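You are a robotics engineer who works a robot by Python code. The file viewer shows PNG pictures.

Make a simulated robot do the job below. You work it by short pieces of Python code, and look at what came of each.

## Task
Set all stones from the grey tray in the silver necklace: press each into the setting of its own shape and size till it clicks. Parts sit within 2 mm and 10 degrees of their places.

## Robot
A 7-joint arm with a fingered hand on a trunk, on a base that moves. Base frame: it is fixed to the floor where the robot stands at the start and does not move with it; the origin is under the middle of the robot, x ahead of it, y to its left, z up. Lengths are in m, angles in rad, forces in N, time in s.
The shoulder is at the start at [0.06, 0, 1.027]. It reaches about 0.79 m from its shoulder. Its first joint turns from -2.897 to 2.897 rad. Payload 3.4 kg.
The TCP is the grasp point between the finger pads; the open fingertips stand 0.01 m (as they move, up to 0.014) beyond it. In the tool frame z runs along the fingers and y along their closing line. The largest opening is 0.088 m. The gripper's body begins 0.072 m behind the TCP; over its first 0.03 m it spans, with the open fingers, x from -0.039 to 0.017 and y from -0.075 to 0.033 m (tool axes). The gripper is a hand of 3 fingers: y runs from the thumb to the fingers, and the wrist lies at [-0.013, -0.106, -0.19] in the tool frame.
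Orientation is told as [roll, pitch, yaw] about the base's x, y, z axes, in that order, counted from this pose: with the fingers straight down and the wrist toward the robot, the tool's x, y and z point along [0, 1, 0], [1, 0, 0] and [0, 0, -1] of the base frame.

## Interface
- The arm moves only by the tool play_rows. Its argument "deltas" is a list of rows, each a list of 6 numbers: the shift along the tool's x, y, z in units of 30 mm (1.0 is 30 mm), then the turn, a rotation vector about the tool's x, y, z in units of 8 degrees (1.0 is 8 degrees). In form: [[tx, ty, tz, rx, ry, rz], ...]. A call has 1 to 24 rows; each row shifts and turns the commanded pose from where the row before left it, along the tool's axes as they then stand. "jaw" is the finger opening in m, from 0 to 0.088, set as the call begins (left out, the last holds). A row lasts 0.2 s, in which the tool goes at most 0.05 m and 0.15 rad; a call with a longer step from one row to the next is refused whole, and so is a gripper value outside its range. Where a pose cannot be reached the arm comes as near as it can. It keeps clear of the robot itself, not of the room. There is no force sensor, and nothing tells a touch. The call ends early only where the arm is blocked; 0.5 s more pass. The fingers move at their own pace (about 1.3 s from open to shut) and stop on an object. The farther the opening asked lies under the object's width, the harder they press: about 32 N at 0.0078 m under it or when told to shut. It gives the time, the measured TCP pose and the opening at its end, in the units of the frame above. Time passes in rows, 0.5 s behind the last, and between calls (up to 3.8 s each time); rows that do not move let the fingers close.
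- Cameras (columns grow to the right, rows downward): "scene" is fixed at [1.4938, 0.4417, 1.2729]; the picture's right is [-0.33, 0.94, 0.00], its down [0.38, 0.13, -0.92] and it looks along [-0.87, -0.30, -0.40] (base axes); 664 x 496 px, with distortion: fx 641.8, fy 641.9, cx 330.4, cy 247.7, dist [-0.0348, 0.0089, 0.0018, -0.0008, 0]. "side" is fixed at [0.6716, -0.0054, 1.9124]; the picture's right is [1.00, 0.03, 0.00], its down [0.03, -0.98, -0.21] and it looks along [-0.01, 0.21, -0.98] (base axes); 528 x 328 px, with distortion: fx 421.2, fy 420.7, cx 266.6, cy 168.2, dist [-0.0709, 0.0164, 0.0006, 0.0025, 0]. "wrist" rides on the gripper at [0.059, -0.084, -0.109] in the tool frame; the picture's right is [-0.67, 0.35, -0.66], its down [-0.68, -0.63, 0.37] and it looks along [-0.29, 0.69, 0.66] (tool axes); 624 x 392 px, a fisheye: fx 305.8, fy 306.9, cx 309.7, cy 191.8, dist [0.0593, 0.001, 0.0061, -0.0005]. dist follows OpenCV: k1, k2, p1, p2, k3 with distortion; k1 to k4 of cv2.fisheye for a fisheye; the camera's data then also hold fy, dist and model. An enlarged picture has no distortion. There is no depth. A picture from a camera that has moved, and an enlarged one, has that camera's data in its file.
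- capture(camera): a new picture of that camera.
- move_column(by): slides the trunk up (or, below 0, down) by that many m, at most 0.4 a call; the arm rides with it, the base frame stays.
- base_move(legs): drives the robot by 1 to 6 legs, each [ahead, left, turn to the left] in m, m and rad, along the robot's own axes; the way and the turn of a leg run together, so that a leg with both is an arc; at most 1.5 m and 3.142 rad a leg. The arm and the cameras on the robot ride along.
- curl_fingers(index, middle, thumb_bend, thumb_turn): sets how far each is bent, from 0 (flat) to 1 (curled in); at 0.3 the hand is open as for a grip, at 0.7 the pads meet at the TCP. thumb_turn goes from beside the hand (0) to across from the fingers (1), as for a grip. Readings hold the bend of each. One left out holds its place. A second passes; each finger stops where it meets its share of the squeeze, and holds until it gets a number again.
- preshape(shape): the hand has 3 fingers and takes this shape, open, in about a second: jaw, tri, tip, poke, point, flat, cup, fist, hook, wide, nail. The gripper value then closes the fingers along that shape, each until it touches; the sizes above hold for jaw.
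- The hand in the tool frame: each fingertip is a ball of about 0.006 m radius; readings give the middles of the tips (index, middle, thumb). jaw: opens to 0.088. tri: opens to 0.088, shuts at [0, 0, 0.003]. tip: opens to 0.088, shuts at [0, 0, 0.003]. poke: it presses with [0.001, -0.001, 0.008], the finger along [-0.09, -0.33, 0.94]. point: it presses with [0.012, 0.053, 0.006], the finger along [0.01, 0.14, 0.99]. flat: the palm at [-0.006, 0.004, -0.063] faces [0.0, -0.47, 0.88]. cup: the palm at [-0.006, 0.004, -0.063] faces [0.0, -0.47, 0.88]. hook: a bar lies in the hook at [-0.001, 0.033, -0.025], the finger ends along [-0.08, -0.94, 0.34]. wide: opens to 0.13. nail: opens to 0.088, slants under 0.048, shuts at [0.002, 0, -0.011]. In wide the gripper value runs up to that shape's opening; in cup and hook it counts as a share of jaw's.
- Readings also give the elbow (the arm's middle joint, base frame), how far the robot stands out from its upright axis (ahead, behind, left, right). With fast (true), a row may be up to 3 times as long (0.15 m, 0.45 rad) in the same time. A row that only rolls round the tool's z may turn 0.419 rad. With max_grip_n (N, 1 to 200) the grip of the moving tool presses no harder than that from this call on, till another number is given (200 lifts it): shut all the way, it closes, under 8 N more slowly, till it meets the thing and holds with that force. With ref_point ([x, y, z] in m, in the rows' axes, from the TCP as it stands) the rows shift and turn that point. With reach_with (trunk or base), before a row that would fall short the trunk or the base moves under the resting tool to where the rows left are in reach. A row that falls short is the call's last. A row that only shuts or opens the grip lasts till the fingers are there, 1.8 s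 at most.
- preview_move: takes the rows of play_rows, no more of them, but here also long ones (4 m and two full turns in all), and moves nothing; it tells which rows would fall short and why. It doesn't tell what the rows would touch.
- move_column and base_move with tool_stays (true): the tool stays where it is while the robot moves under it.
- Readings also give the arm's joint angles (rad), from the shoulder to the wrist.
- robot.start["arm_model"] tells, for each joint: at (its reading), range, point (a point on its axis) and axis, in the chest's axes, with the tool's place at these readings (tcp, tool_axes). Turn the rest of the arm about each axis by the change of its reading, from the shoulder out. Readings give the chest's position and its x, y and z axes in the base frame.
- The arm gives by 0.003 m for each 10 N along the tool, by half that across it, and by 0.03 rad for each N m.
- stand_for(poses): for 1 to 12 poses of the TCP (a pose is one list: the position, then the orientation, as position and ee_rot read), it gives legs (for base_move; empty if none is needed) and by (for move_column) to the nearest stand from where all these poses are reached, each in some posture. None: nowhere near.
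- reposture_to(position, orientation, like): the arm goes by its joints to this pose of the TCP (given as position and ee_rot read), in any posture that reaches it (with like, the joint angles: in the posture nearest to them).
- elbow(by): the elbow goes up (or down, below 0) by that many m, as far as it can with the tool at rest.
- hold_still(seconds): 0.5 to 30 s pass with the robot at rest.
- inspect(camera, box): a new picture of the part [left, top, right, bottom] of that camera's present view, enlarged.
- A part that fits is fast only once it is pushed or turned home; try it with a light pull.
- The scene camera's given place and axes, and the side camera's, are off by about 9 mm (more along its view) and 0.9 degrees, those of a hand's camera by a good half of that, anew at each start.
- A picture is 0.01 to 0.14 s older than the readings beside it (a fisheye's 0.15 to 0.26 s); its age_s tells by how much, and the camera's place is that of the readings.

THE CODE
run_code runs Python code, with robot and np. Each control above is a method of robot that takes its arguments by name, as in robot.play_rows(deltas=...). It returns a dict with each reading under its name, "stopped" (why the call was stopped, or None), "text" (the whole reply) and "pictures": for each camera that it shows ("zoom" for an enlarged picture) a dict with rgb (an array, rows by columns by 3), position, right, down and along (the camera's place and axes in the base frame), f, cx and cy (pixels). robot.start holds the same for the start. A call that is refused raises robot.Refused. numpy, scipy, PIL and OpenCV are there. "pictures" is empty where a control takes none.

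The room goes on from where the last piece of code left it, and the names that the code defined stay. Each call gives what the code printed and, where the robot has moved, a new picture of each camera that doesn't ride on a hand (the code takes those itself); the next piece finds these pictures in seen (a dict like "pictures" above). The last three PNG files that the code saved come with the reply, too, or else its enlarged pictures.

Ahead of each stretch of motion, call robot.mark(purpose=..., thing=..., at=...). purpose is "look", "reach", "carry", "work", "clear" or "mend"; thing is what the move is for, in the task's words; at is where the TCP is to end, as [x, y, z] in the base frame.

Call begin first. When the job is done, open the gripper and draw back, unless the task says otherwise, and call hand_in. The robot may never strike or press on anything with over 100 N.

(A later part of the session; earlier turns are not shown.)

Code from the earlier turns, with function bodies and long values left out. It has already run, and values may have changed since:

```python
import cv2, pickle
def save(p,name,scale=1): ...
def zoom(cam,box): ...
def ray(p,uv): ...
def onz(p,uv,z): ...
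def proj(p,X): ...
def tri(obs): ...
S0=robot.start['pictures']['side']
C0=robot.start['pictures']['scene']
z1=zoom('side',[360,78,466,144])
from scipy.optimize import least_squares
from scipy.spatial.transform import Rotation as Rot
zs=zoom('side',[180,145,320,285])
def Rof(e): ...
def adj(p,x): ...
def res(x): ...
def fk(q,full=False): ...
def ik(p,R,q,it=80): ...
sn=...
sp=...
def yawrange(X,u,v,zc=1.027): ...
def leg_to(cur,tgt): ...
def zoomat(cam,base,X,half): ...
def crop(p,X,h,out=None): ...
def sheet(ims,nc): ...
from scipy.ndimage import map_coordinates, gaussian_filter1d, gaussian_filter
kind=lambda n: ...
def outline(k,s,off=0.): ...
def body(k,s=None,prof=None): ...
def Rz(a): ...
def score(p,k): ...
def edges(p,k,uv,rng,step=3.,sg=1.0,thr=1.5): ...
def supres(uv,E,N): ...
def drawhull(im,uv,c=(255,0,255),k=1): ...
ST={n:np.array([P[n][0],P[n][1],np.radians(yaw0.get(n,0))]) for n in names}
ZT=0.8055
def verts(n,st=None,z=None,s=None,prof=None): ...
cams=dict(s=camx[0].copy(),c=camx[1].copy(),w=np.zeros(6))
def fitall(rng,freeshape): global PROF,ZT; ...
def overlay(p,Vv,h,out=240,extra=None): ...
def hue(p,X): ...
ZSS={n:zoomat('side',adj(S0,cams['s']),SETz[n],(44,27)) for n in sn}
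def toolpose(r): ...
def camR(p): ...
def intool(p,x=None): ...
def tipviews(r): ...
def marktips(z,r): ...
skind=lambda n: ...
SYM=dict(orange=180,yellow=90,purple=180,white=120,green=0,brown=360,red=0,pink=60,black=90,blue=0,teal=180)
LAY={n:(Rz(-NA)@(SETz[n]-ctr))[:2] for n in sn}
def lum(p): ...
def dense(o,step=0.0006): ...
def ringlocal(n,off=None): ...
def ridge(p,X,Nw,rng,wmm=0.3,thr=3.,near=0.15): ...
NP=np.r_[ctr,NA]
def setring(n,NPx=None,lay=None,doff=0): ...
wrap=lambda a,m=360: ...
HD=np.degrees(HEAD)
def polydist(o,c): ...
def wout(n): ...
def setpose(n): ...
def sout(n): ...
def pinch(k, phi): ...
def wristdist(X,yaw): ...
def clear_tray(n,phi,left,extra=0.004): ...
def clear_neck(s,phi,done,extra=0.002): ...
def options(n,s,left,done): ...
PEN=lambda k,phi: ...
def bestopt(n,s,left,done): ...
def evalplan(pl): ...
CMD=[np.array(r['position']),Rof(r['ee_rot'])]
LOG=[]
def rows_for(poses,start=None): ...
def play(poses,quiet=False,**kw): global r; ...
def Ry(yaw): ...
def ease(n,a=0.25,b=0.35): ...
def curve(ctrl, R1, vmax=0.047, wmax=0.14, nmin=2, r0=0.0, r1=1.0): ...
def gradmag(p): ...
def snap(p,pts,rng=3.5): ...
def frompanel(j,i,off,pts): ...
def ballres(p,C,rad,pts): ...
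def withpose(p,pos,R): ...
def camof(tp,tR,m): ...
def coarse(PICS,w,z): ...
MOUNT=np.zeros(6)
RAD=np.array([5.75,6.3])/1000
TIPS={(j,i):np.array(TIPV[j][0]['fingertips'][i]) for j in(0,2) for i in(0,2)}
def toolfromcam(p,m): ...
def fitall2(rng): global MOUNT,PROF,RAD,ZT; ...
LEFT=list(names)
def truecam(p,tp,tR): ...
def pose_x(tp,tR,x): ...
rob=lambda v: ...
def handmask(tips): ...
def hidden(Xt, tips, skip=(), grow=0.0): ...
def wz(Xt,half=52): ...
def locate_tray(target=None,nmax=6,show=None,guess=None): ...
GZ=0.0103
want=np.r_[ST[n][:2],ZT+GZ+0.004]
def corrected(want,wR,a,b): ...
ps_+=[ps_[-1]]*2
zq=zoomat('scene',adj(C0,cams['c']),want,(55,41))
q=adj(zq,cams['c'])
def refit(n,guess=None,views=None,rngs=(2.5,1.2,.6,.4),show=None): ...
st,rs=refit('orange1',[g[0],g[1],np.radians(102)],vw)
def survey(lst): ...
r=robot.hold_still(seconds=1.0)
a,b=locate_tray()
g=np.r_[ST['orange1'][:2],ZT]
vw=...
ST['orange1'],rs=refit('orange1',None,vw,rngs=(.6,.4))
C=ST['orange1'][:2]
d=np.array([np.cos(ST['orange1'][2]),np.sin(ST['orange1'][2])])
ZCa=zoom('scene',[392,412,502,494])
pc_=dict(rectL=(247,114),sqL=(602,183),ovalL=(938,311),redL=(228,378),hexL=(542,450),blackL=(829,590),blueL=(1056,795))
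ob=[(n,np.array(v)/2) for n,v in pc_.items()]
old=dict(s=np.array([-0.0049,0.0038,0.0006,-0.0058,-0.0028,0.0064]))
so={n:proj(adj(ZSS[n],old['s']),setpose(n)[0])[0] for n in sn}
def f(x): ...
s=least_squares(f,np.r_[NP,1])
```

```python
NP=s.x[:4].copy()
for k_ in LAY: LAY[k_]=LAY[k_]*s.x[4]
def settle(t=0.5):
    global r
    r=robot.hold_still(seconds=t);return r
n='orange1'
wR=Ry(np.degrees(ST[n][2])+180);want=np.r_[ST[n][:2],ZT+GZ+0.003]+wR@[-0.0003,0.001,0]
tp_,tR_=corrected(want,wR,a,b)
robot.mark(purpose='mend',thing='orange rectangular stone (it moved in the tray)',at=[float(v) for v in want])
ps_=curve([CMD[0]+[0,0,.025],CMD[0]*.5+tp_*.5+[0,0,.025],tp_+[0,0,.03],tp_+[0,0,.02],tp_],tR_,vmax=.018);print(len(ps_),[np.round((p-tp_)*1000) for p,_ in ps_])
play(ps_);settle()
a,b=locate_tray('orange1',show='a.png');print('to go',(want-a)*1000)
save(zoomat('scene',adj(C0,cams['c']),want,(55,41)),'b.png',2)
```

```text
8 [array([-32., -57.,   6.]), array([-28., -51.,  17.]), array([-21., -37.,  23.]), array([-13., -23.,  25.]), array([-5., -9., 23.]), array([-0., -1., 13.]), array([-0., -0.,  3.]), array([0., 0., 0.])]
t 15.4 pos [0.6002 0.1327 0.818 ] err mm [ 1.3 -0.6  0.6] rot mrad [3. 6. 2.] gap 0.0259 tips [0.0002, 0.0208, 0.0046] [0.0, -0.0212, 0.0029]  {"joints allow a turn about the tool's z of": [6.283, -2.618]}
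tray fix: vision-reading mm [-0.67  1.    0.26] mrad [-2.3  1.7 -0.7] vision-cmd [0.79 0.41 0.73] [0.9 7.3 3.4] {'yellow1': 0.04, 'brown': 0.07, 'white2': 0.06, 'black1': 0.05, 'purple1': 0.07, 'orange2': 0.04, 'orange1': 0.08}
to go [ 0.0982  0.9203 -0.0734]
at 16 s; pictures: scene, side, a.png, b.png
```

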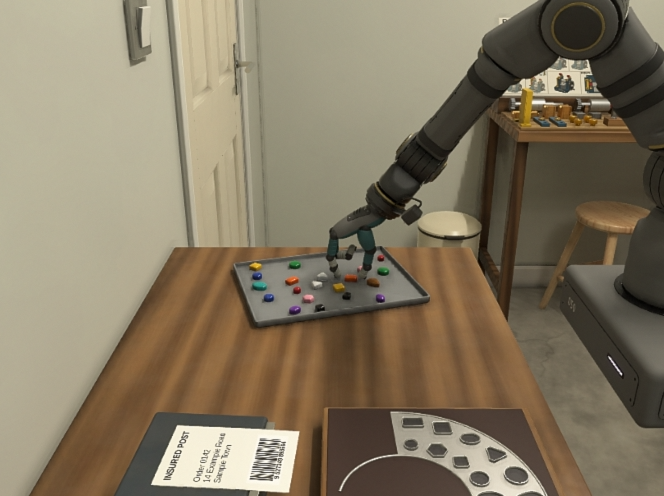

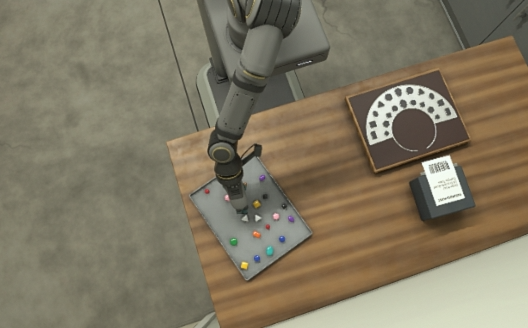

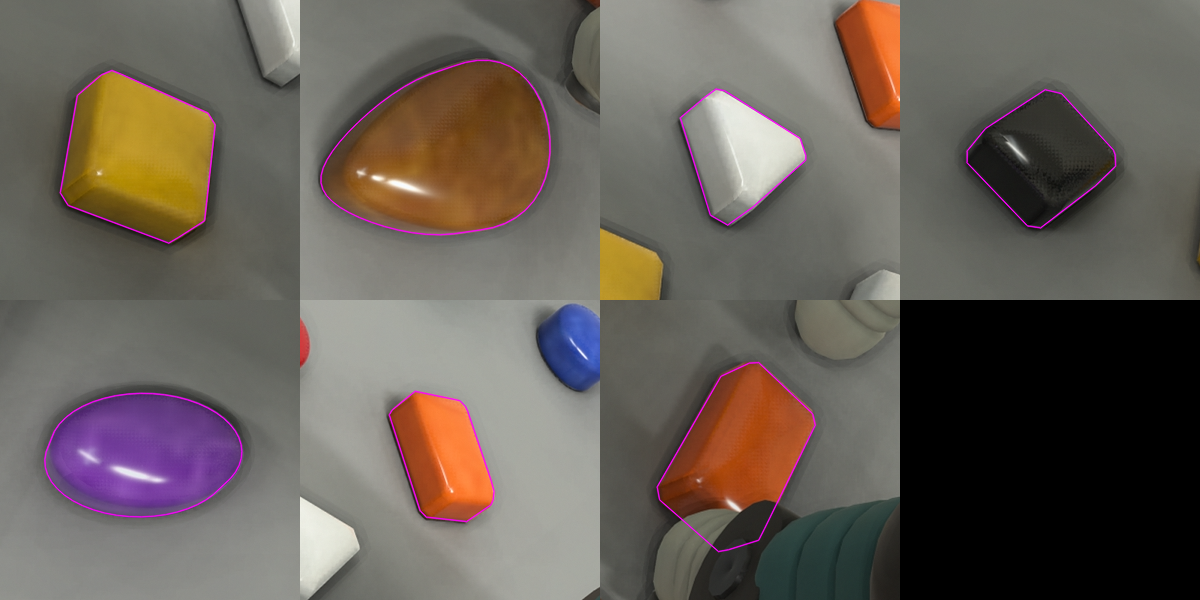

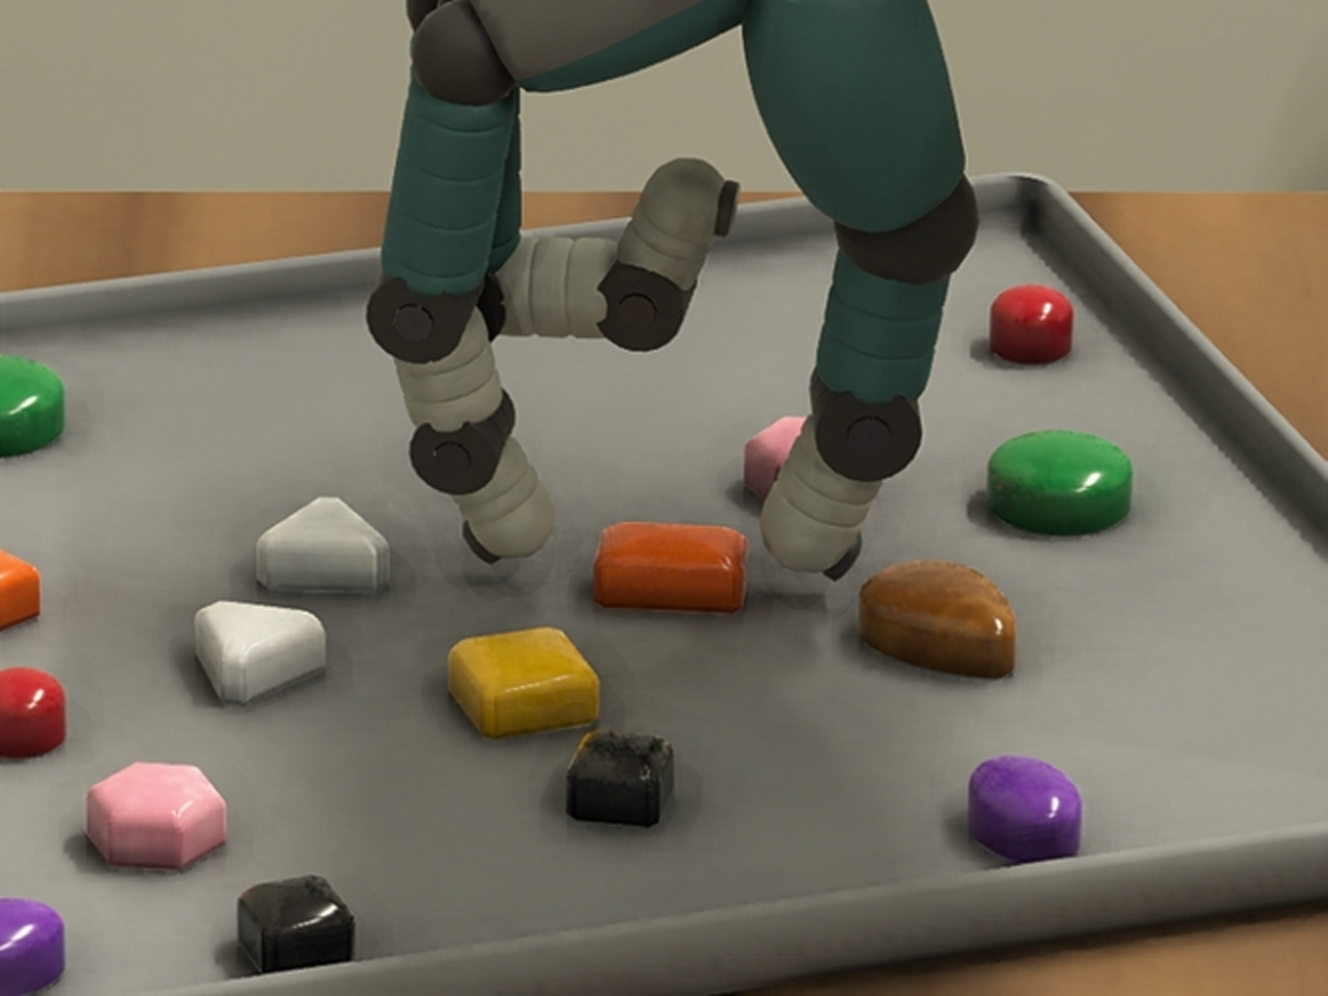

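```python
want=np.r_[ST[n][:2],ZT+GZ]+wR@[-0.0003,0.0003,0]
tp_,tR_=corrected(want,wR,a,b)
robot.mark(purpose='reach',thing='orange rectangular stone',at=[float(v) for v in want])
play([(tp_,tR_)])
play([(tp_,tR_)],jaw=0.0,max_grip_n=6);settle();print(r['finger_gap'],r['fingertips'])
a,b=locate_tray(None);print('to go',(want-a)*1000)
zq=zoomat('scene',adj(C0,cams['c']),want,(55,41))
zw_=wz(np.array([0,0,.006]))
save(np.hstack([overlay(truecam(zw_,a,b),verts(n),300,700),overlay(adj(zq,cams['c']),verts(n),120,700)]),'a.png')
```

```text
t 16.6 pos [0.6003 0.1352 0.8155] err mm [1.4 0.3 1.1] rot mrad [-2.  1. -0.] gap 0.0259 tips [0.0002, 0.0208, 0.0046] [0.0, -0.0212, 0.0029]  {"joints allow a turn about the tool's z of": [6.283, -2.618]}
t 18.0 pos [0.5998 0.1362 0.8178] err mm [0.9 1.3 3.4] rot mrad [-3.  0. -0.] gap 0.0141 tips [0.0009, 0.0081, 0.0021] [0.0015, -0.0108, 0.0016]  {"joints allow a turn about the tool's z of": [6.283, -2.618]}
0.014 [[0.0009, 0.0081, 0.0021], [-0.0069, -0.0026, -0.0459], [0.0015, -0.0108, 0.0016]]
tray fix: vision-reading mm [-0.03 -0.37 -0.58] mrad [0.8 1.2 0.4] vision-cmd [0.88 0.93 2.86] [-1.9  1.6 -0.8] {'brown': 0.05, 'yellow1': 0.05, 'white2': 0.06, 'black1': 0.05, 'purple1': 0.08, 'red2': 0.05}
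to go [-0.087  -0.5279 -2.1263]
at 18 s; pictures: scene, side, a.png
```

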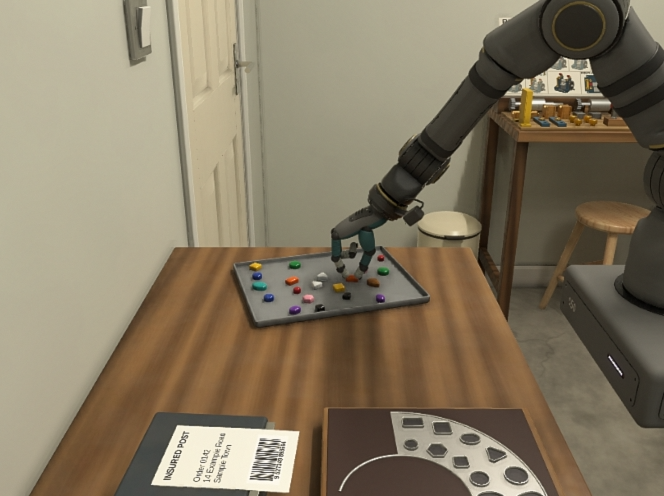

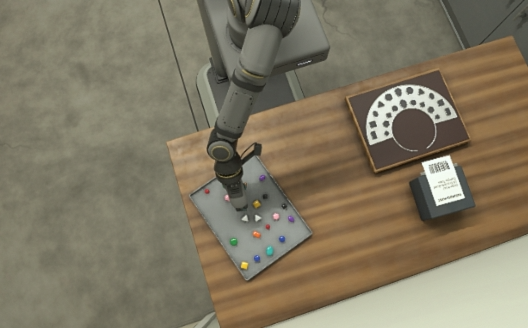

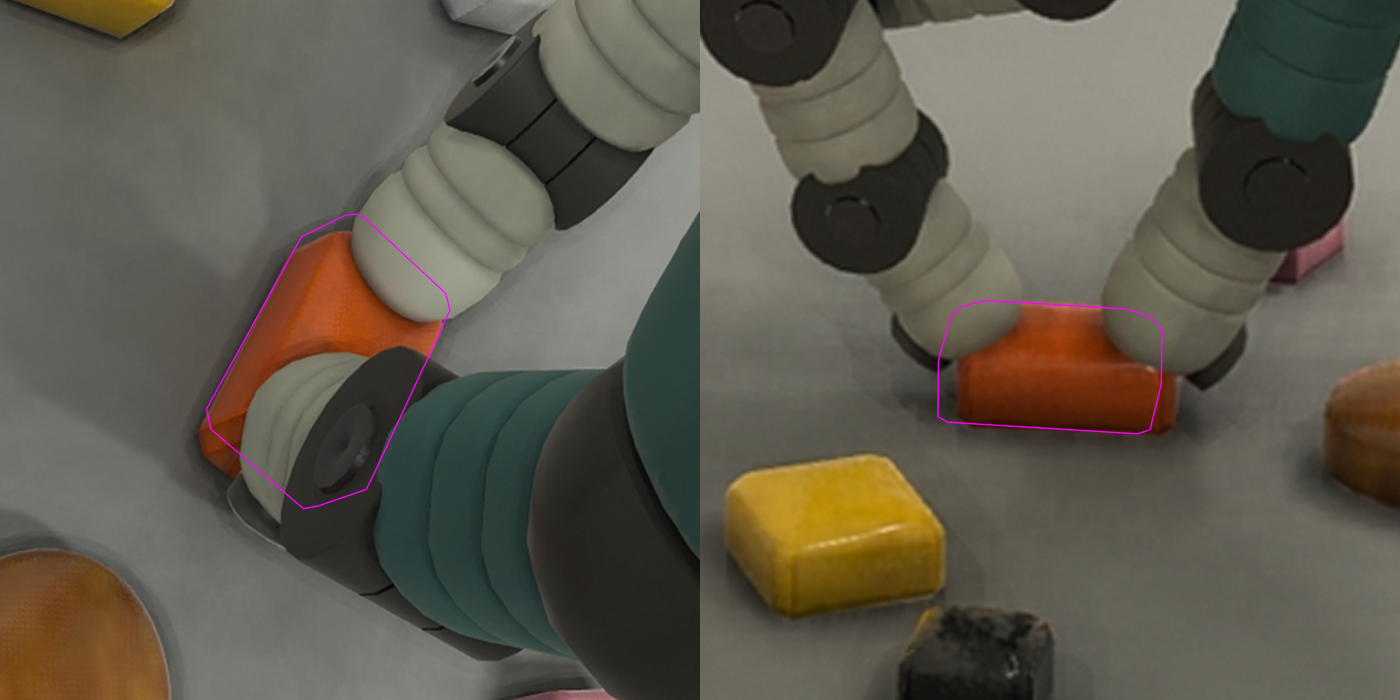

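```python
def look2(n,name='a.png',X=None,h=(300,120)):
    X=toolpose(r)[0]+[0,0,-.005] if X is None else X
    zq=zoomat('scene',adj(C0,cams['c']),X,(55,41));zw_=wz(np.array([0,0,.006]))
    save(np.hstack([crop(intool(zw_,MOUNT),np.array([0,0,.006]),h[0],700),crop(adj(zq,cams['c']),X,h[1],700)]),name);return zw_,zq
robot.mark(purpose='carry',thing='orange rectangular stone',at=[float(v) for v in CMD[0]+[0,0,.008]])
play([(CMD[0]+[0,0,dz],CMD[1]) for dz in(.003,.006,.008)]);settle();print(r['finger_gap'],r['fingertips'],r['bend'])
look2(n);
```

```text
t 19.6 pos [0.6005 0.134  0.8229] err mm [ 1.6 -0.9  0.5] rot mrad [-2.  1. -0.] gap 0.0063 tips [0.0013, 0.0047, 0.0038] [0.0001, -0.0075, 0.0011]  {"joints allow a turn about the tool's z of": [0.349, -2.618]}
0.0001 [[0.0012, 0.0036, 0.0027], [-0.0078, -0.0031, -0.0397], [-0.0006, -0.0065, 0.0025]] [0.7, 0.93, 0.7, 1.0]
at 20 s; pictures: scene, side, a.png
```

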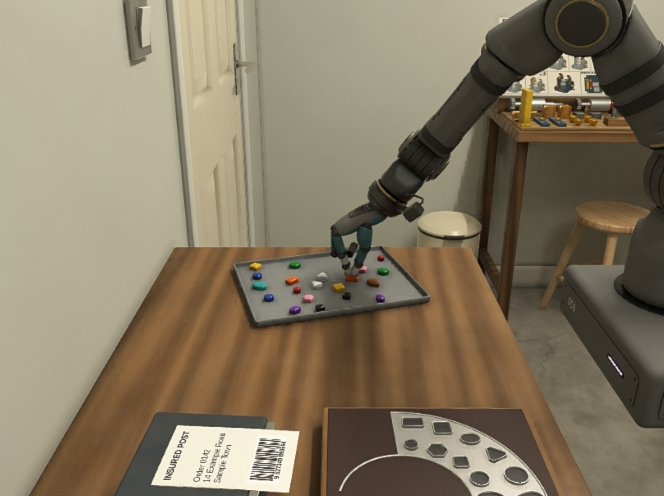

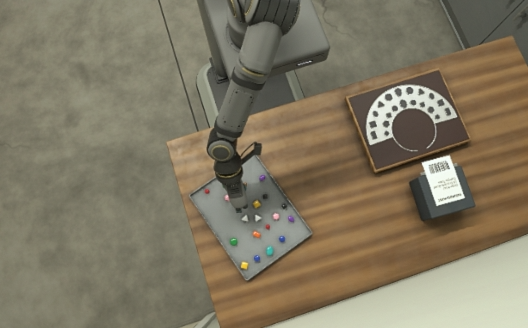

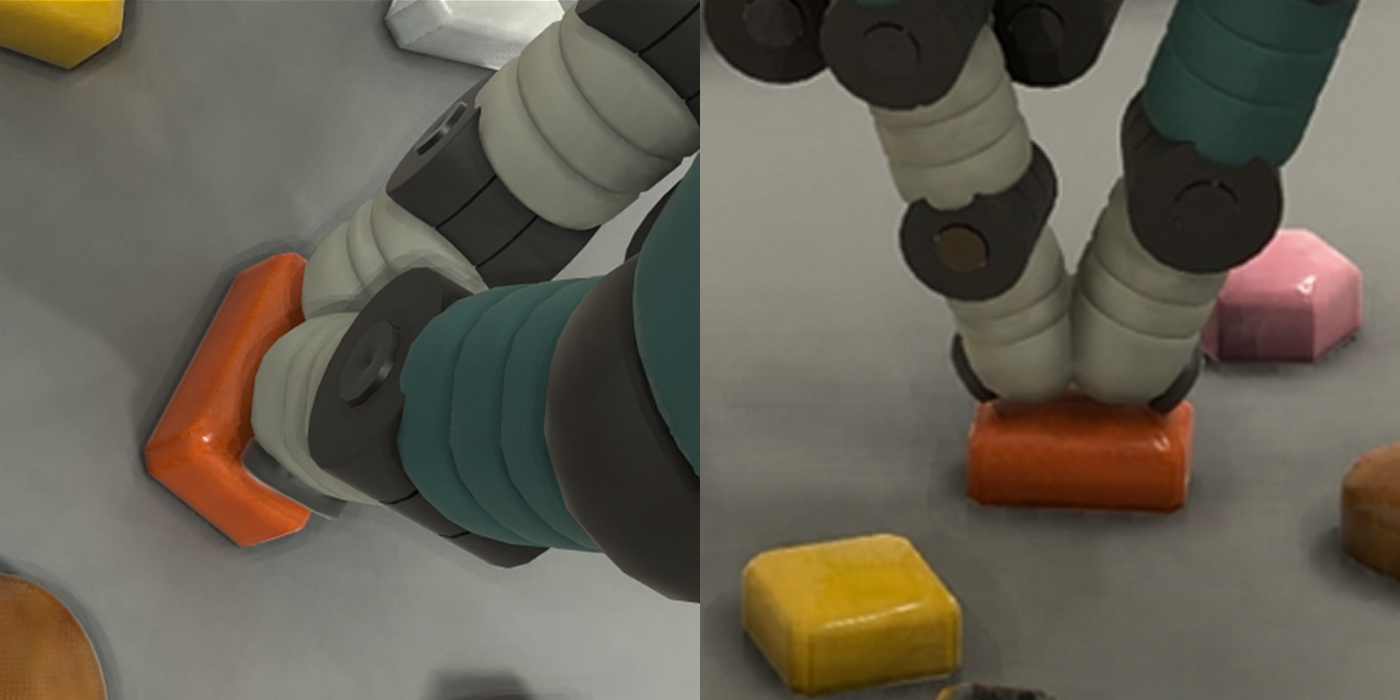

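```python
a,b=locate_tray(None)
g=np.r_[ST[n][:2],ZT]
vw=[adj(zoomat('scene',adj(C0,cams['c']),g,(55,41)),cams['c']),truecam(wz((g-a)@b),a,b)]
ST[n],rs=refit(n,ST[n]+[0,0.0015,0],vw,rngs=(1.5,.8,.4));print(ST[n],np.degrees(ST[n][2]),rs)
GZ=0.0093
wR=Ry(np.degrees(ST[n][2])+180);want=np.r_[ST[n][:2],ZT+GZ]+wR@[-0.0003,0.001,0]
tp_,tR_=corrected(want,wR,a,b)
robot.mark(purpose='mend',thing='orange rectangular stone (grip anew)',at=[float(v) for v in want])
up=np.r_[tp_[:2],CMD[0][2]+0.001]
play([(up,tR_)]*3+[(tp_+[0,0,dz],tR_) for dz in(.005,.0015,0)],jaw=0.027);settle();print(r['finger_gap'],r['fingertips'])
a,b=locate_tray(None);print('to go',(want-a)*1000)
zw_,zq=look2(n,h=(300,130))
```

```text
tray fix: vision-reading mm [-0.86  1.14 -0.21] mrad [ 1.2  1.3 -0.6] vision-cmd [0.95 0.54 0.53] [-0.9  3.8 -0.8] {'yellow1': 0.04, 'brown': 0.05, 'white2': 0.06, 'black1': 0.06, 'purple1': 0.05, 'orange2': 0.04}
[0.5995 0.1369 1.8129] 103.8739499801837 [0.08, 0.02]
t 21.8 pos [0.6001 0.1361 0.8143] err mm [1.6 0.8 0.7] rot mrad [-1. -3. -0.] gap 0.0286 tips [-0.0001, 0.0191, 0.0028] [0.0003, -0.0201, 0.002]  {"joints allow a turn about the tool's z of": [6.283, -2.618]}
0.0286 [[0.0003, 0.0198, 0.0033], [-0.0078, -0.0031, -0.0397], [0.0003, -0.0201, 0.002]]
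tray fix: vision-reading mm [-0.75 -0.51 -0.11] mrad [-0.9 -0.  -1.1] vision-cmd [0.73 0.48 0.53] [-4.1 -4.  -1.2] {'yellow1': 0.04, 'white2': 0.05, 'black1': 0.05, 'purple1': 0.05, 'red2': 0.03, 'orange2': 0.03}
to go [ 0.2161  0.0659 -0.002 ]
at 22 s; pictures: scene, side, a.png
```

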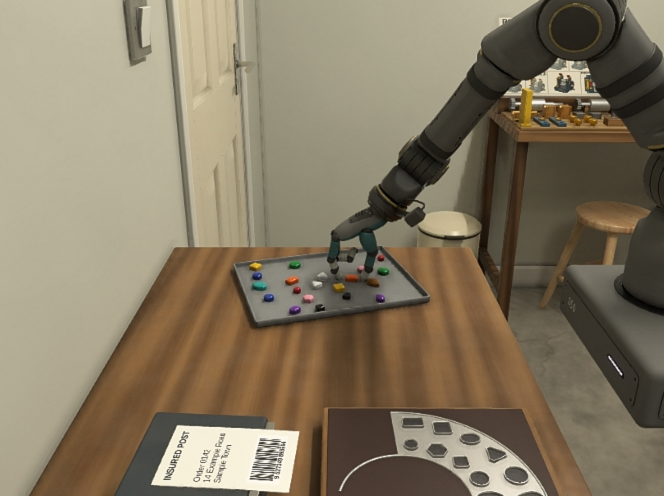

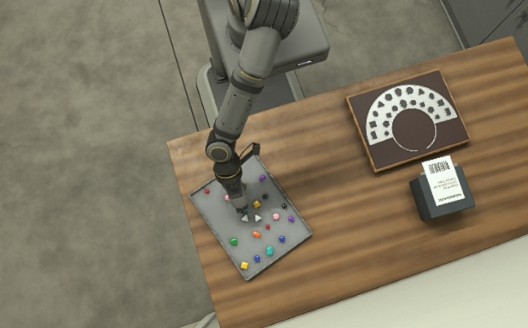

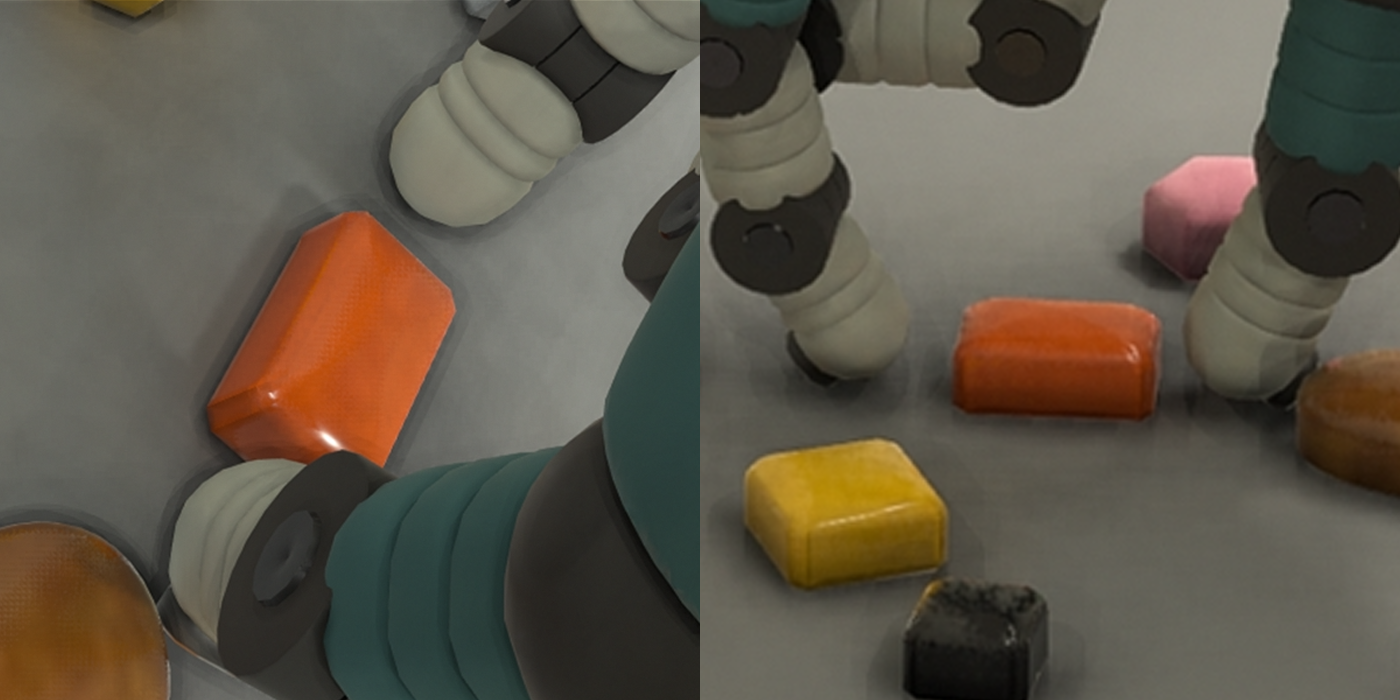

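```python
def ballfit(a,b,zw_,zq,tips=None,arcs=None,show=None):
    tips=np.array(r['fingertips'] if tips is None else tips);out=[];qw=truecam(zw_,a,b);qs=adj(zq,cams['c']);dr=[]
    arcs=arcs or {0:((60,215),(-10,85)),2:((172,275),(85,200))}
    for i in(0,2):
        C=a+b@tips[i];C0_=C.copy();rad=RAD[i//2]
        for rng in(1.3,.7,.35):
            obs=[]
            for q,(a0,a1) in zip((qw,qs),arcs[i]):
                v=C-q['position'];D=np.linalg.norm(v);v/=D;e1=q['right']-v*(v@q['right']);e1/=np.linalg.norm(e1);e2=np.cross(v,e1)
                an=np.radians(np.linspace(a0,a1,30));d=np.linspace(-rng,rng,41)/1000
                X=C+(np.cos(an)[:,None,None]*e1+np.sin(an)[:,None,None]*e2)*(rad+d)[None,:,None];uv=proj(q,X.reshape(-1,3)).reshape(30,41,2)
                g=map_coordinates(gradmag(q),[uv[...,1],uv[...,0]],order=1);obs.append((q,uv[np.arange(30),g.argmax(1)]))
            C=least_squares(lambda C:np.concatenate([ballres(q,C,rad,e)/(rng/4) for q,e in obs]+[(C-C0_)/.002]),C,loss='cauchy',x_scale=1e-3).x
        out.append(C);dr.append(obs)
    if show:
        ims=[]
        for j,h in enumerate((300,130)):
            q=dr[0][j][0];X=(out[0]+out[1])/2;im=crop(q,X,h,700);u=proj(q,X)[0]
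            for o in dr:
                for e in (o[j][1]-u+h)*350/h: cv2.circle(im,(int(e[0]),int(e[1])),2,(255,0,255),-1)
            ims.append(im)
        save(np.hstack(ims),show)
    return np.array(out)
Cb=ballfit(a,b,zw_,zq,show='a.png');print('tool',(Cb-a)@b*1000,'height',(Cb[:,2]-ZT)*1000)
```

```text
tool [[  0.264   19.7611   3.3823]
 [  0.4558 -19.799    2.2439]] height [6.0172 6.9654]
at 22 s; pictures: a.png
```

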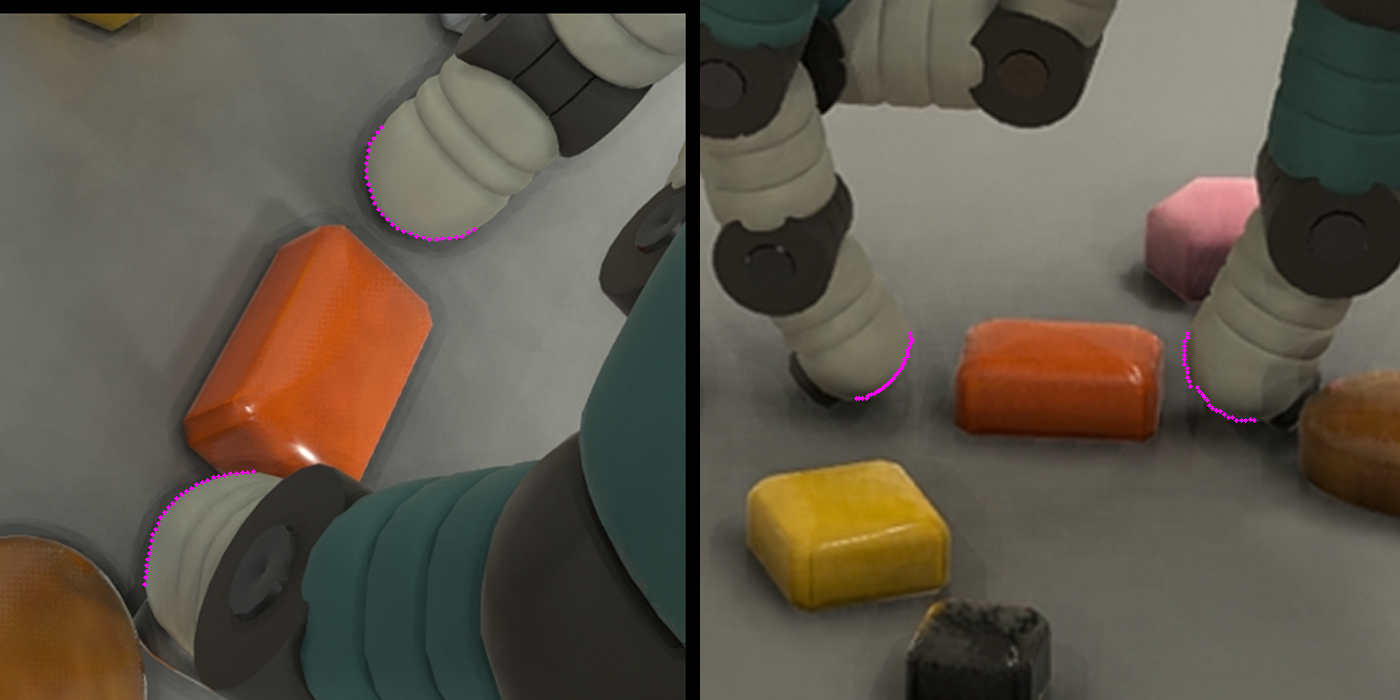

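```python
tp_=CMD[0]+[0,0,-0.0007]+wR@[0,-0.0007,0]
play([(tp_,CMD[1])]*5,jaw=0.016,max_grip_n=2.5);settle();print(r['finger_gap'],r['fingertips'],r['bend'])
a,b=locate_tray(None);print('height',(a[2]-ZT)*1000)
zw_,zq=look2(n,h=(300,130))
Cb=ballfit(a,b,zw_,zq);print('tool',(Cb-a)@b*1000,'height',(Cb[:,2]-ZT)*1000)
```

```text
t 23.6 pos [0.5979 0.1354 0.8147] err mm [-0.4 -0.6  1.8] rot mrad [-3. -4. -0.] gap 0.0221 tips [0.0008, 0.015, 0.0029] [0.0007, -0.0155, 0.0024]  {"joints allow a turn about the tool's z of": [6.283, -2.618]}
0.0216 [[0.0008, 0.015, 0.0029], [-0.0063, -0.0033, -0.0425], [0.0007, -0.0155, 0.0024]] [0.62, 0.96, 0.61, 1.0]
tray fix: vision-reading mm [ 1.11  1.28 -0.72] mrad [-0.6  2.6  1.5] vision-cmd [0.76 0.89 1.22] [-2.  -0.9 -1.6] {'brown': 0.05, 'yellow1': 0.03, 'white2': 0.05, 'black1': 0.06, 'purple1': 0.06, 'orange2': 0.03}
height 9.287764808423082
tool [[  1.2856  14.8875   1.3266]
 [  0.4272 -14.371    2.3955]] height [7.9968 6.8652]
at 24 s; pictures: scene, side, a.png
```

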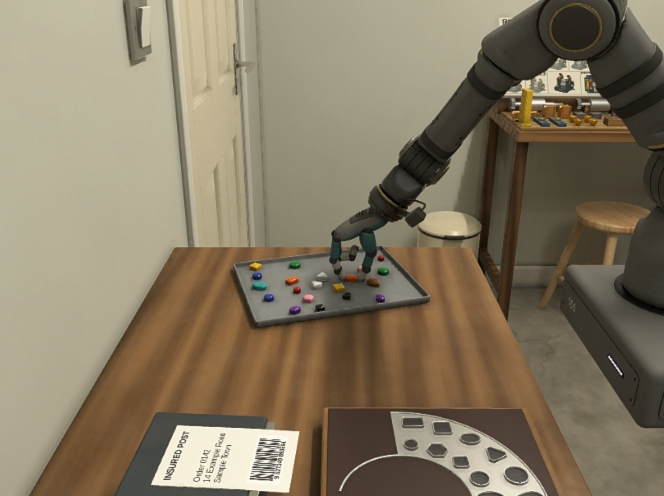

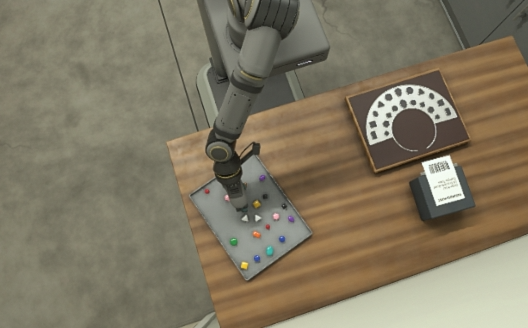

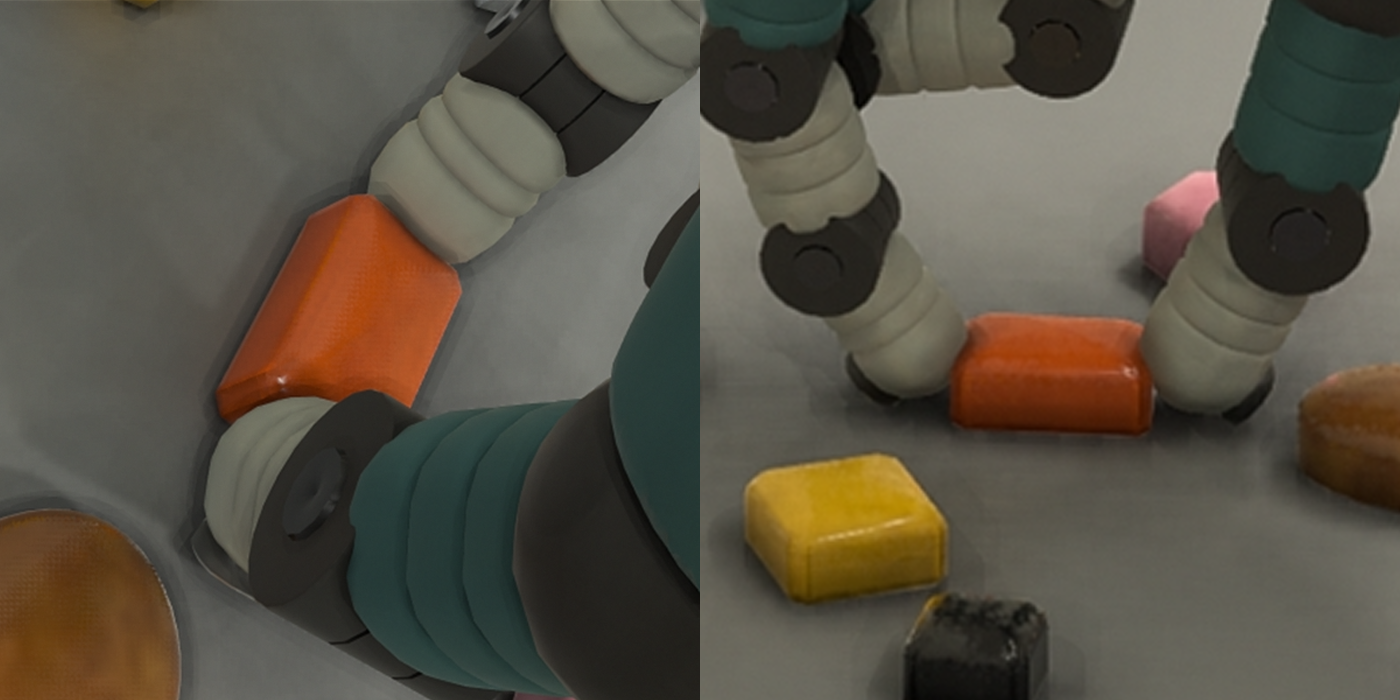

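```python
def bodyat(k,T): return body(k)@T[1].T+T[0]
def fit_inhand(k,T0,views,sig=(.002,.002,.0003,.02,.02,.1),rngs=(1.6,.8,.4,.3),mask=True):
    # T0=(origin, axes) in a frame with z up; views: list of (camera in that frame, tool pose or None)
    x=np.zeros(6);sig=np.array(sig,float)
    if not SYM[k]: sig[5]=1e-4
    piv=np.array([0,0,.0055])
    def T(x):
        R=Rot.from_rotvec(x[3:]).as_matrix()@T0[1];return T0[0]+x[:3]+T0[1]@piv-R@piv,R
    for rng in rngs:
        E=[]
        for q,tp in views:
            Vv=bodyat(k,T(x));ppm=q['f']/((Vv.mean(0)-q['position'])@q['along'])/1000
            e,nn=edges(q,k,proj(q,Vv),max(2,rng*ppm),step=3,sg=1.3,thr=1.)
            if tp is not None and len(e):
                a,b=tp;d=ray(q,e);X=q['position']+d*np.linalg.norm(Vv.mean(0)-q['position']);tips=np.array(r['fingertips'])
                ok=~hidden((X-a)@b,tips,skip=(0,1,2,6),grow=-.001)
                v=a+b@tips[0]-q['position'];ok&=np.linalg.norm(v-d*(d@v)[:,None],axis=1)>.0052
                e,nn=e[ok],nn[ok]
            E.append((e,nn,ppm))
        f=lambda x:np.concatenate([rob(supres(proj(q,bodyat(k,T(x))),e,nn)/ppm/(rng/3))*.35 for (q,_),(e,nn,ppm) in zip(views,E)]+[x/sig])
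        s=least_squares(f,x,x_scale=[1e-3]*3+[.05]*3);x=s.x
    rs=[(len(e),round(float(np.median(np.abs(supres(proj(q,bodyat(k,T(x))),e,nn)/ppm))),2)) for (q,_),(e,nn,ppm) in zip(views,E)]
    return T(x),x,rs,E
def totool(T,a,b): return b.T@(T[0]-a),b.T@T[1]
def toworld(T,a,b): return a+b@T[0],b@T[1]
def descr(T):
    z=T[1][:,2];return 'base mm %s tilt(x,y) deg %s yaw %.1f'%(np.round(T[0]*1000,2),np.round(np.degrees(z[:2]),1),np.degrees(np.arctan2(T[1][0,0],T[1][1,0])))
def showfit(k,T,views,E,name,hs=(260,110)):
    ims=[]
    for (q,_),(e,nn,ppm),h in zip(views,E,hs):
        Vv=bodyat(k,T);im=overlay(q,Vv,h,600);u=proj(q,Vv.mean(0))[0]
        for p in (e-u+h)*300/h: cv2.circle(im,(int(p[0]),int(p[1])),1,(0,255,255),-1)
        ims.append(im)
    if name: save(np.hstack(ims),name)
    return ims
k=kind(n);vw=[(truecam(zw_,a,b),(a,b)),(adj(zq,cams['c']),None)]
T,x,rs,E=fit_inhand(k,(np.r_[ST[n][:2],ZT],Rz(ST[n][2])),vw,sig=(.002,.002,.0001,.005,.005,.1));H0=totool(T,a,b);print(descr(H0),x,rs)
robot.mark(purpose='carry',thing='orange rectangular stone',at=[float(v) for v in setpose('rectL')[0]+[0,0,.01]])
play([(CMD[0]+[0,0,dz],CMD[1]) for dz in(.004,.012,.02)]);settle();print(r['finger_gap'],r['fingertips'],r['bend'])
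a,b=locate_tray(None)
zw_,zq=look2(n,name='b.png',h=(300,130))
vw=[(truecam(zw_,a,b),(a,b)),(adj(zq,cams['c']),None)]
T,x,rs,E=fit_inhand(k,toworld(H0,a,b),vw,sig=(.002,.002,.002,.2,.2,.1));H1=totool(T,a,b);print(descr(H1),x,rs)
showfit(k,T,vw,E,'a.png');
```

```text
base mm [0.69 0.53 9.28] tilt(x,y) deg [0.2 0.1] yaw -178.9 [ 0.0004 -0.0004  0.     -0.0008 -0.0006  0.0187] [(120, 0.02), (65, 0.05)]
t 25.3 pos [0.5979 0.1364 0.8329] err mm [-0.4  0.4  0. ] rot mrad [-3. -3. -2.] gap 0.0186 tips [0.001, 0.0143, 0.0033] [0.0001, -0.0125, 0.0023]  {"joints allow a turn about the tool's z of": [0.349, -2.618]}
0.0184 [[0.0001, 0.0136, 0.0027], [-0.0067, -0.0032, -0.0405], [-0.0001, -0.0143, 0.0019]] [0.63, 0.93, 0.62, 1.0]
tray fix: vision-reading mm [ 0.84 -0.19  0.08] mrad [0.4 2.2 0.6] vision-cmd [ 0.49  0.62 -0.28] [-2.1 -0.5 -1.5] {'brown': 0.05, 'yellow1': 0.04, 'white2': 0.06, 'black1': 0.07, 'purple1': 0.07, 'orange2': 0.03}
numpy/_core/fromnumeric.py:3860: RuntimeWarning: Mean of empty slice.
  return _methods._mean(a, axis=axis, dtype=dtype,
numpy/_core/_methods.py:144: RuntimeWarning: invalid value encountered in scalar divide
  ret = ret.dtype.type(ret / rcount)
base mm [0.69 0.53 9.28] tilt(x,y) deg [0.2 0.1] yaw -178.9 [0. 0. 0. 0. 0. 0.] [(0, nan), (0, nan)]
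at 26 s; pictures: scene, side, b.png, a.png
```

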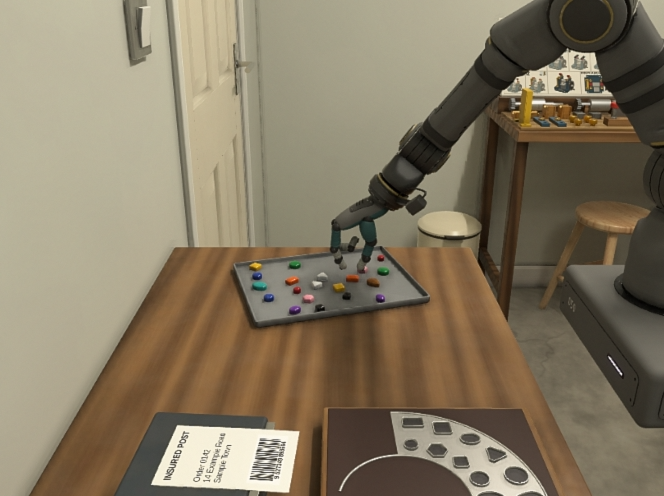

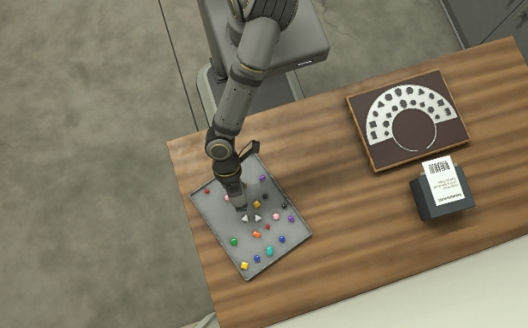

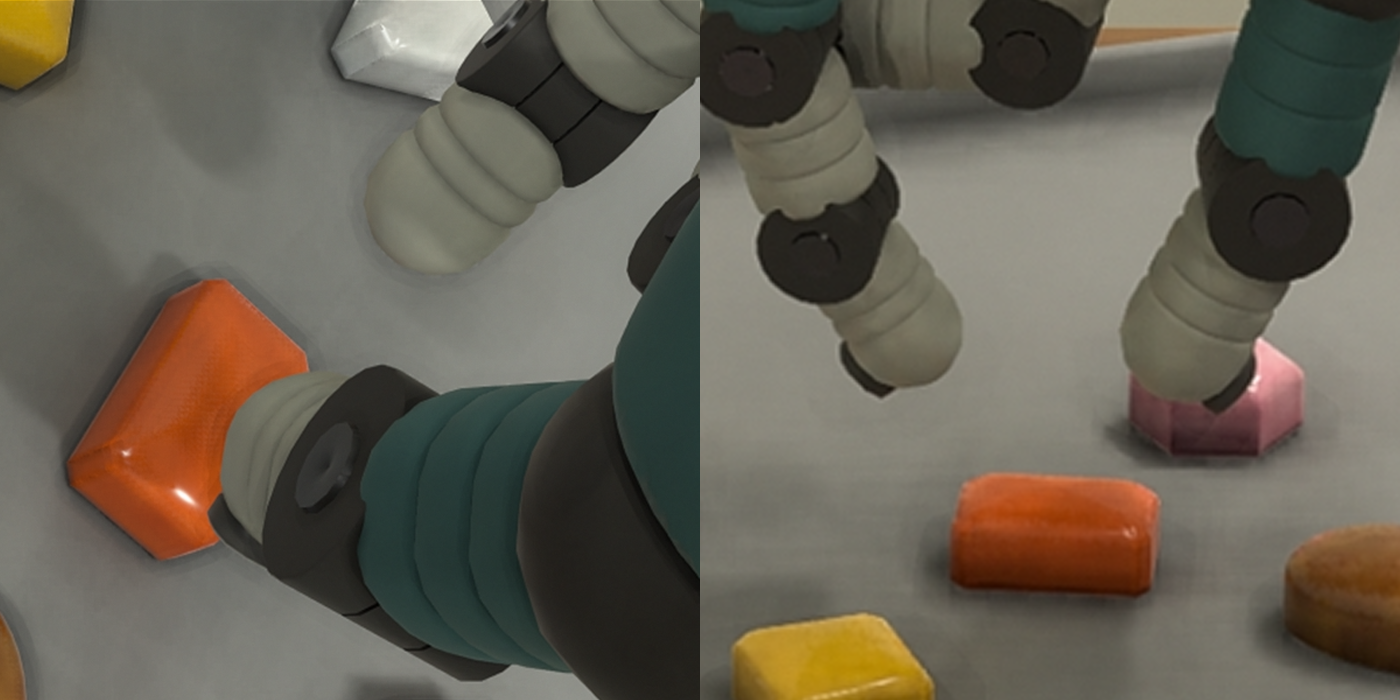

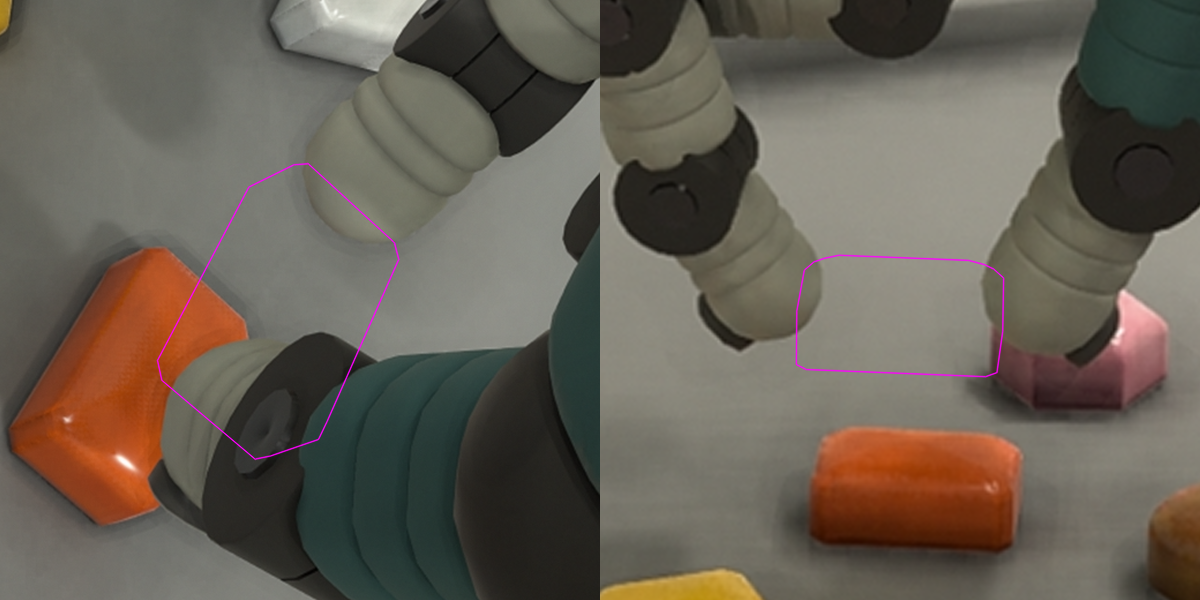

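```python
robot.mark(purpose='mend',thing='orange rectangular stone (grip anew with the nails)',at=[float(v) for v in want])
r=robot.preshape(shape='nail');print(r['finger_gap'],r['fingertips'],r['bend'])
play([(CMD[0],CMD[1])]*6,jaw=0.028,max_grip_n=20);settle();print(r['finger_gap'],r['fingertips'],r['bend'])
a,b=locate_tray(None)
X=a+[0,0,.008];zq=zoomat('scene',adj(C0,cams['c']),X,(55,41));zw_=wz(np.array([0,0,-.005]))
save(np.hstack([crop(intool(zw_,MOUNT),np.array([0,0,-.005]),312,700),crop(adj(zq,cams['c']),X,180,700)]),'a.png')
```

```text
0.0799 [[-0.0004, 0.0439, 0.0041], [-0.0067, -0.0032, -0.0405], [-0.0003, -0.0474, 0.0024]] [0.34, 0.93, 0.33, 0.98]
t 29.3 pos [0.598  0.1368 0.8325] err mm [-0.3  0.8 -0.4] rot mrad [-3. -3. -2.] gap 0.0282 tips [0.0014, 0.0198, -0.0113] [0.0011, -0.02, -0.0118]  {"joints allow a turn about the tool's z of": [0.349, -2.618]}
0.0282 [[0.0014, 0.0198, -0.0113], [-0.0079, -0.0029, -0.0392], [0.0011, -0.02, -0.0118]] [0.68, 0.93, 0.5, 1.0]
tray fix: vision-reading mm [ 0.85 -0.14 -0.03] mrad [0.6 2.1 0.7] vision-cmd [ 0.51  0.67 -0.39] [-1.9 -0.7 -1.4] {'brown': 0.05, 'yellow1': 0.04, 'white2': 0.06, 'black1': 0.06, 'purple1': 0.06, 'orange2': 0.03}
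at 30 s; pictures: scene, side, a.png
```

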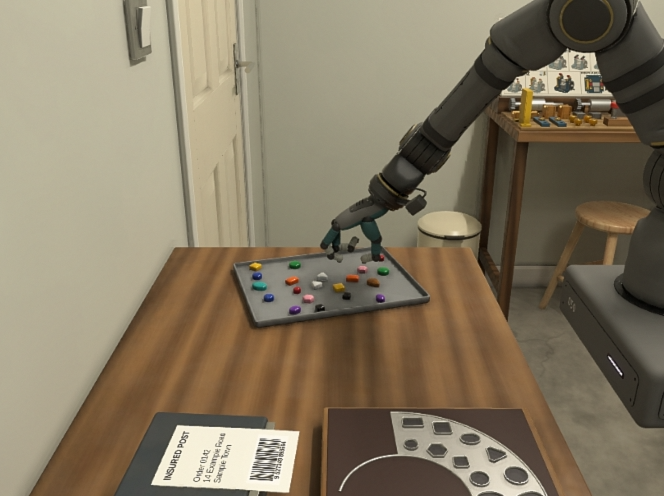

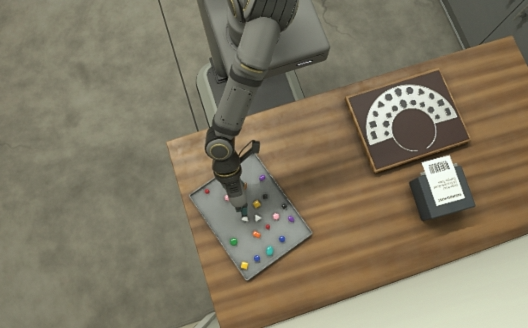

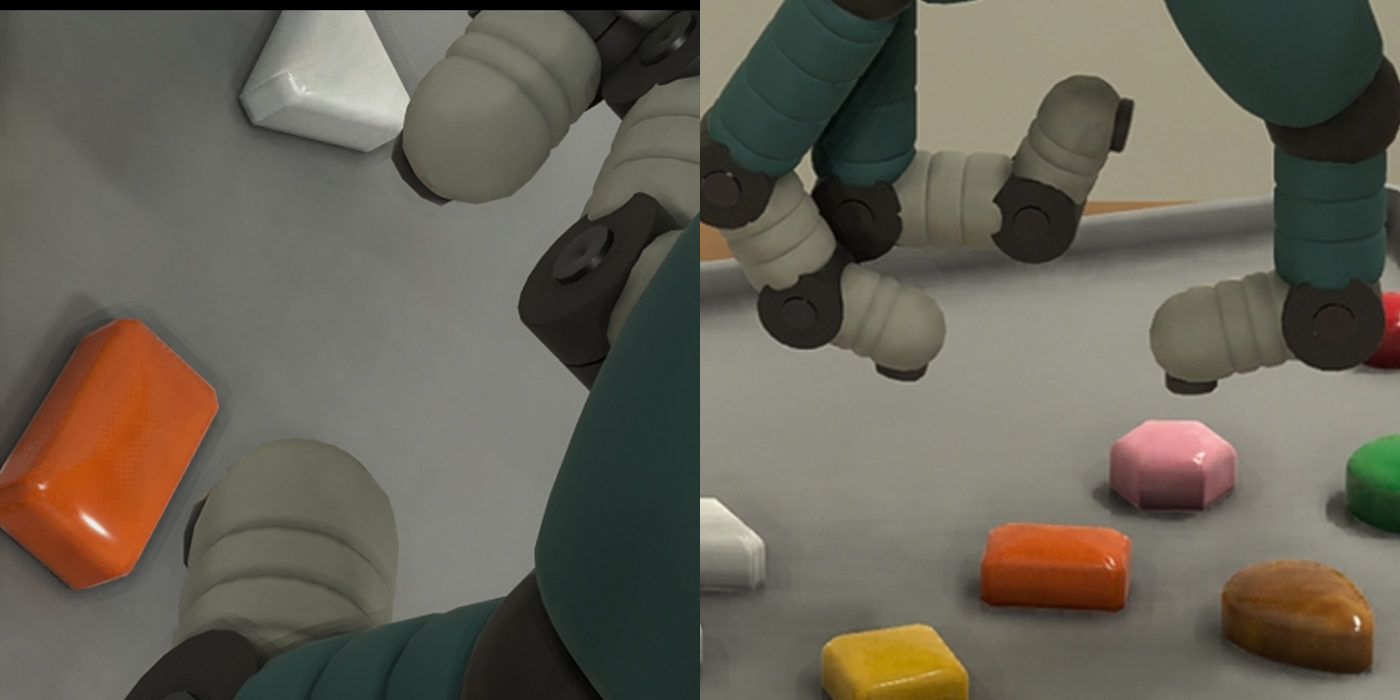

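```python
NARC={0:((150,250),(-70,45)),2:((205,335),(135,255))}
Cb=ballfit(a,b,zw_,zq,arcs=NARC);print('tool',(Cb-a)@b*1000,'height',(Cb[:,2]-ZT)*1000)
g=np.r_[ST[n][:2],ZT]
vw=[adj(zq,cams['c']),truecam(wz((g-a)@b),a,b)]
old=ST[n].copy();ST[n],rs=refit(n,ST[n],vw,rngs=(1.5,.8,.4));print((ST[n]-old)*[1000,1000,57.3],rs)
q=adj(zq,cams['c'])
ims=[]
for i in(0,1):
    im=crop(q,Cb[i],50,600)
    for dy in range(-8,9,2):
        for dz in range(-8,1,2):
            u=(proj(q,Cb[i]+b@[0.0035,dy/1000,-dz/1000])[0]-proj(q,Cb[i])[0]+50)*6
            cv2.circle(im,(int(u[0]),int(u[1])),3 if dy==0 or dz==0 else 2,(255,0,255) if dy==0 or dz==0 else (0,255,255),-1)
    ims.append(im)
save(np.hstack(ims),'a.png')
```

```text
tool [[  1.3843  20.0261 -10.7406]
 [  1.2827 -19.8998 -11.6899]] height [38.464 39.337]
[-0.1762  1.0102  0.7256] [0.06, 0.06]
at 30 s; pictures: a.png
```

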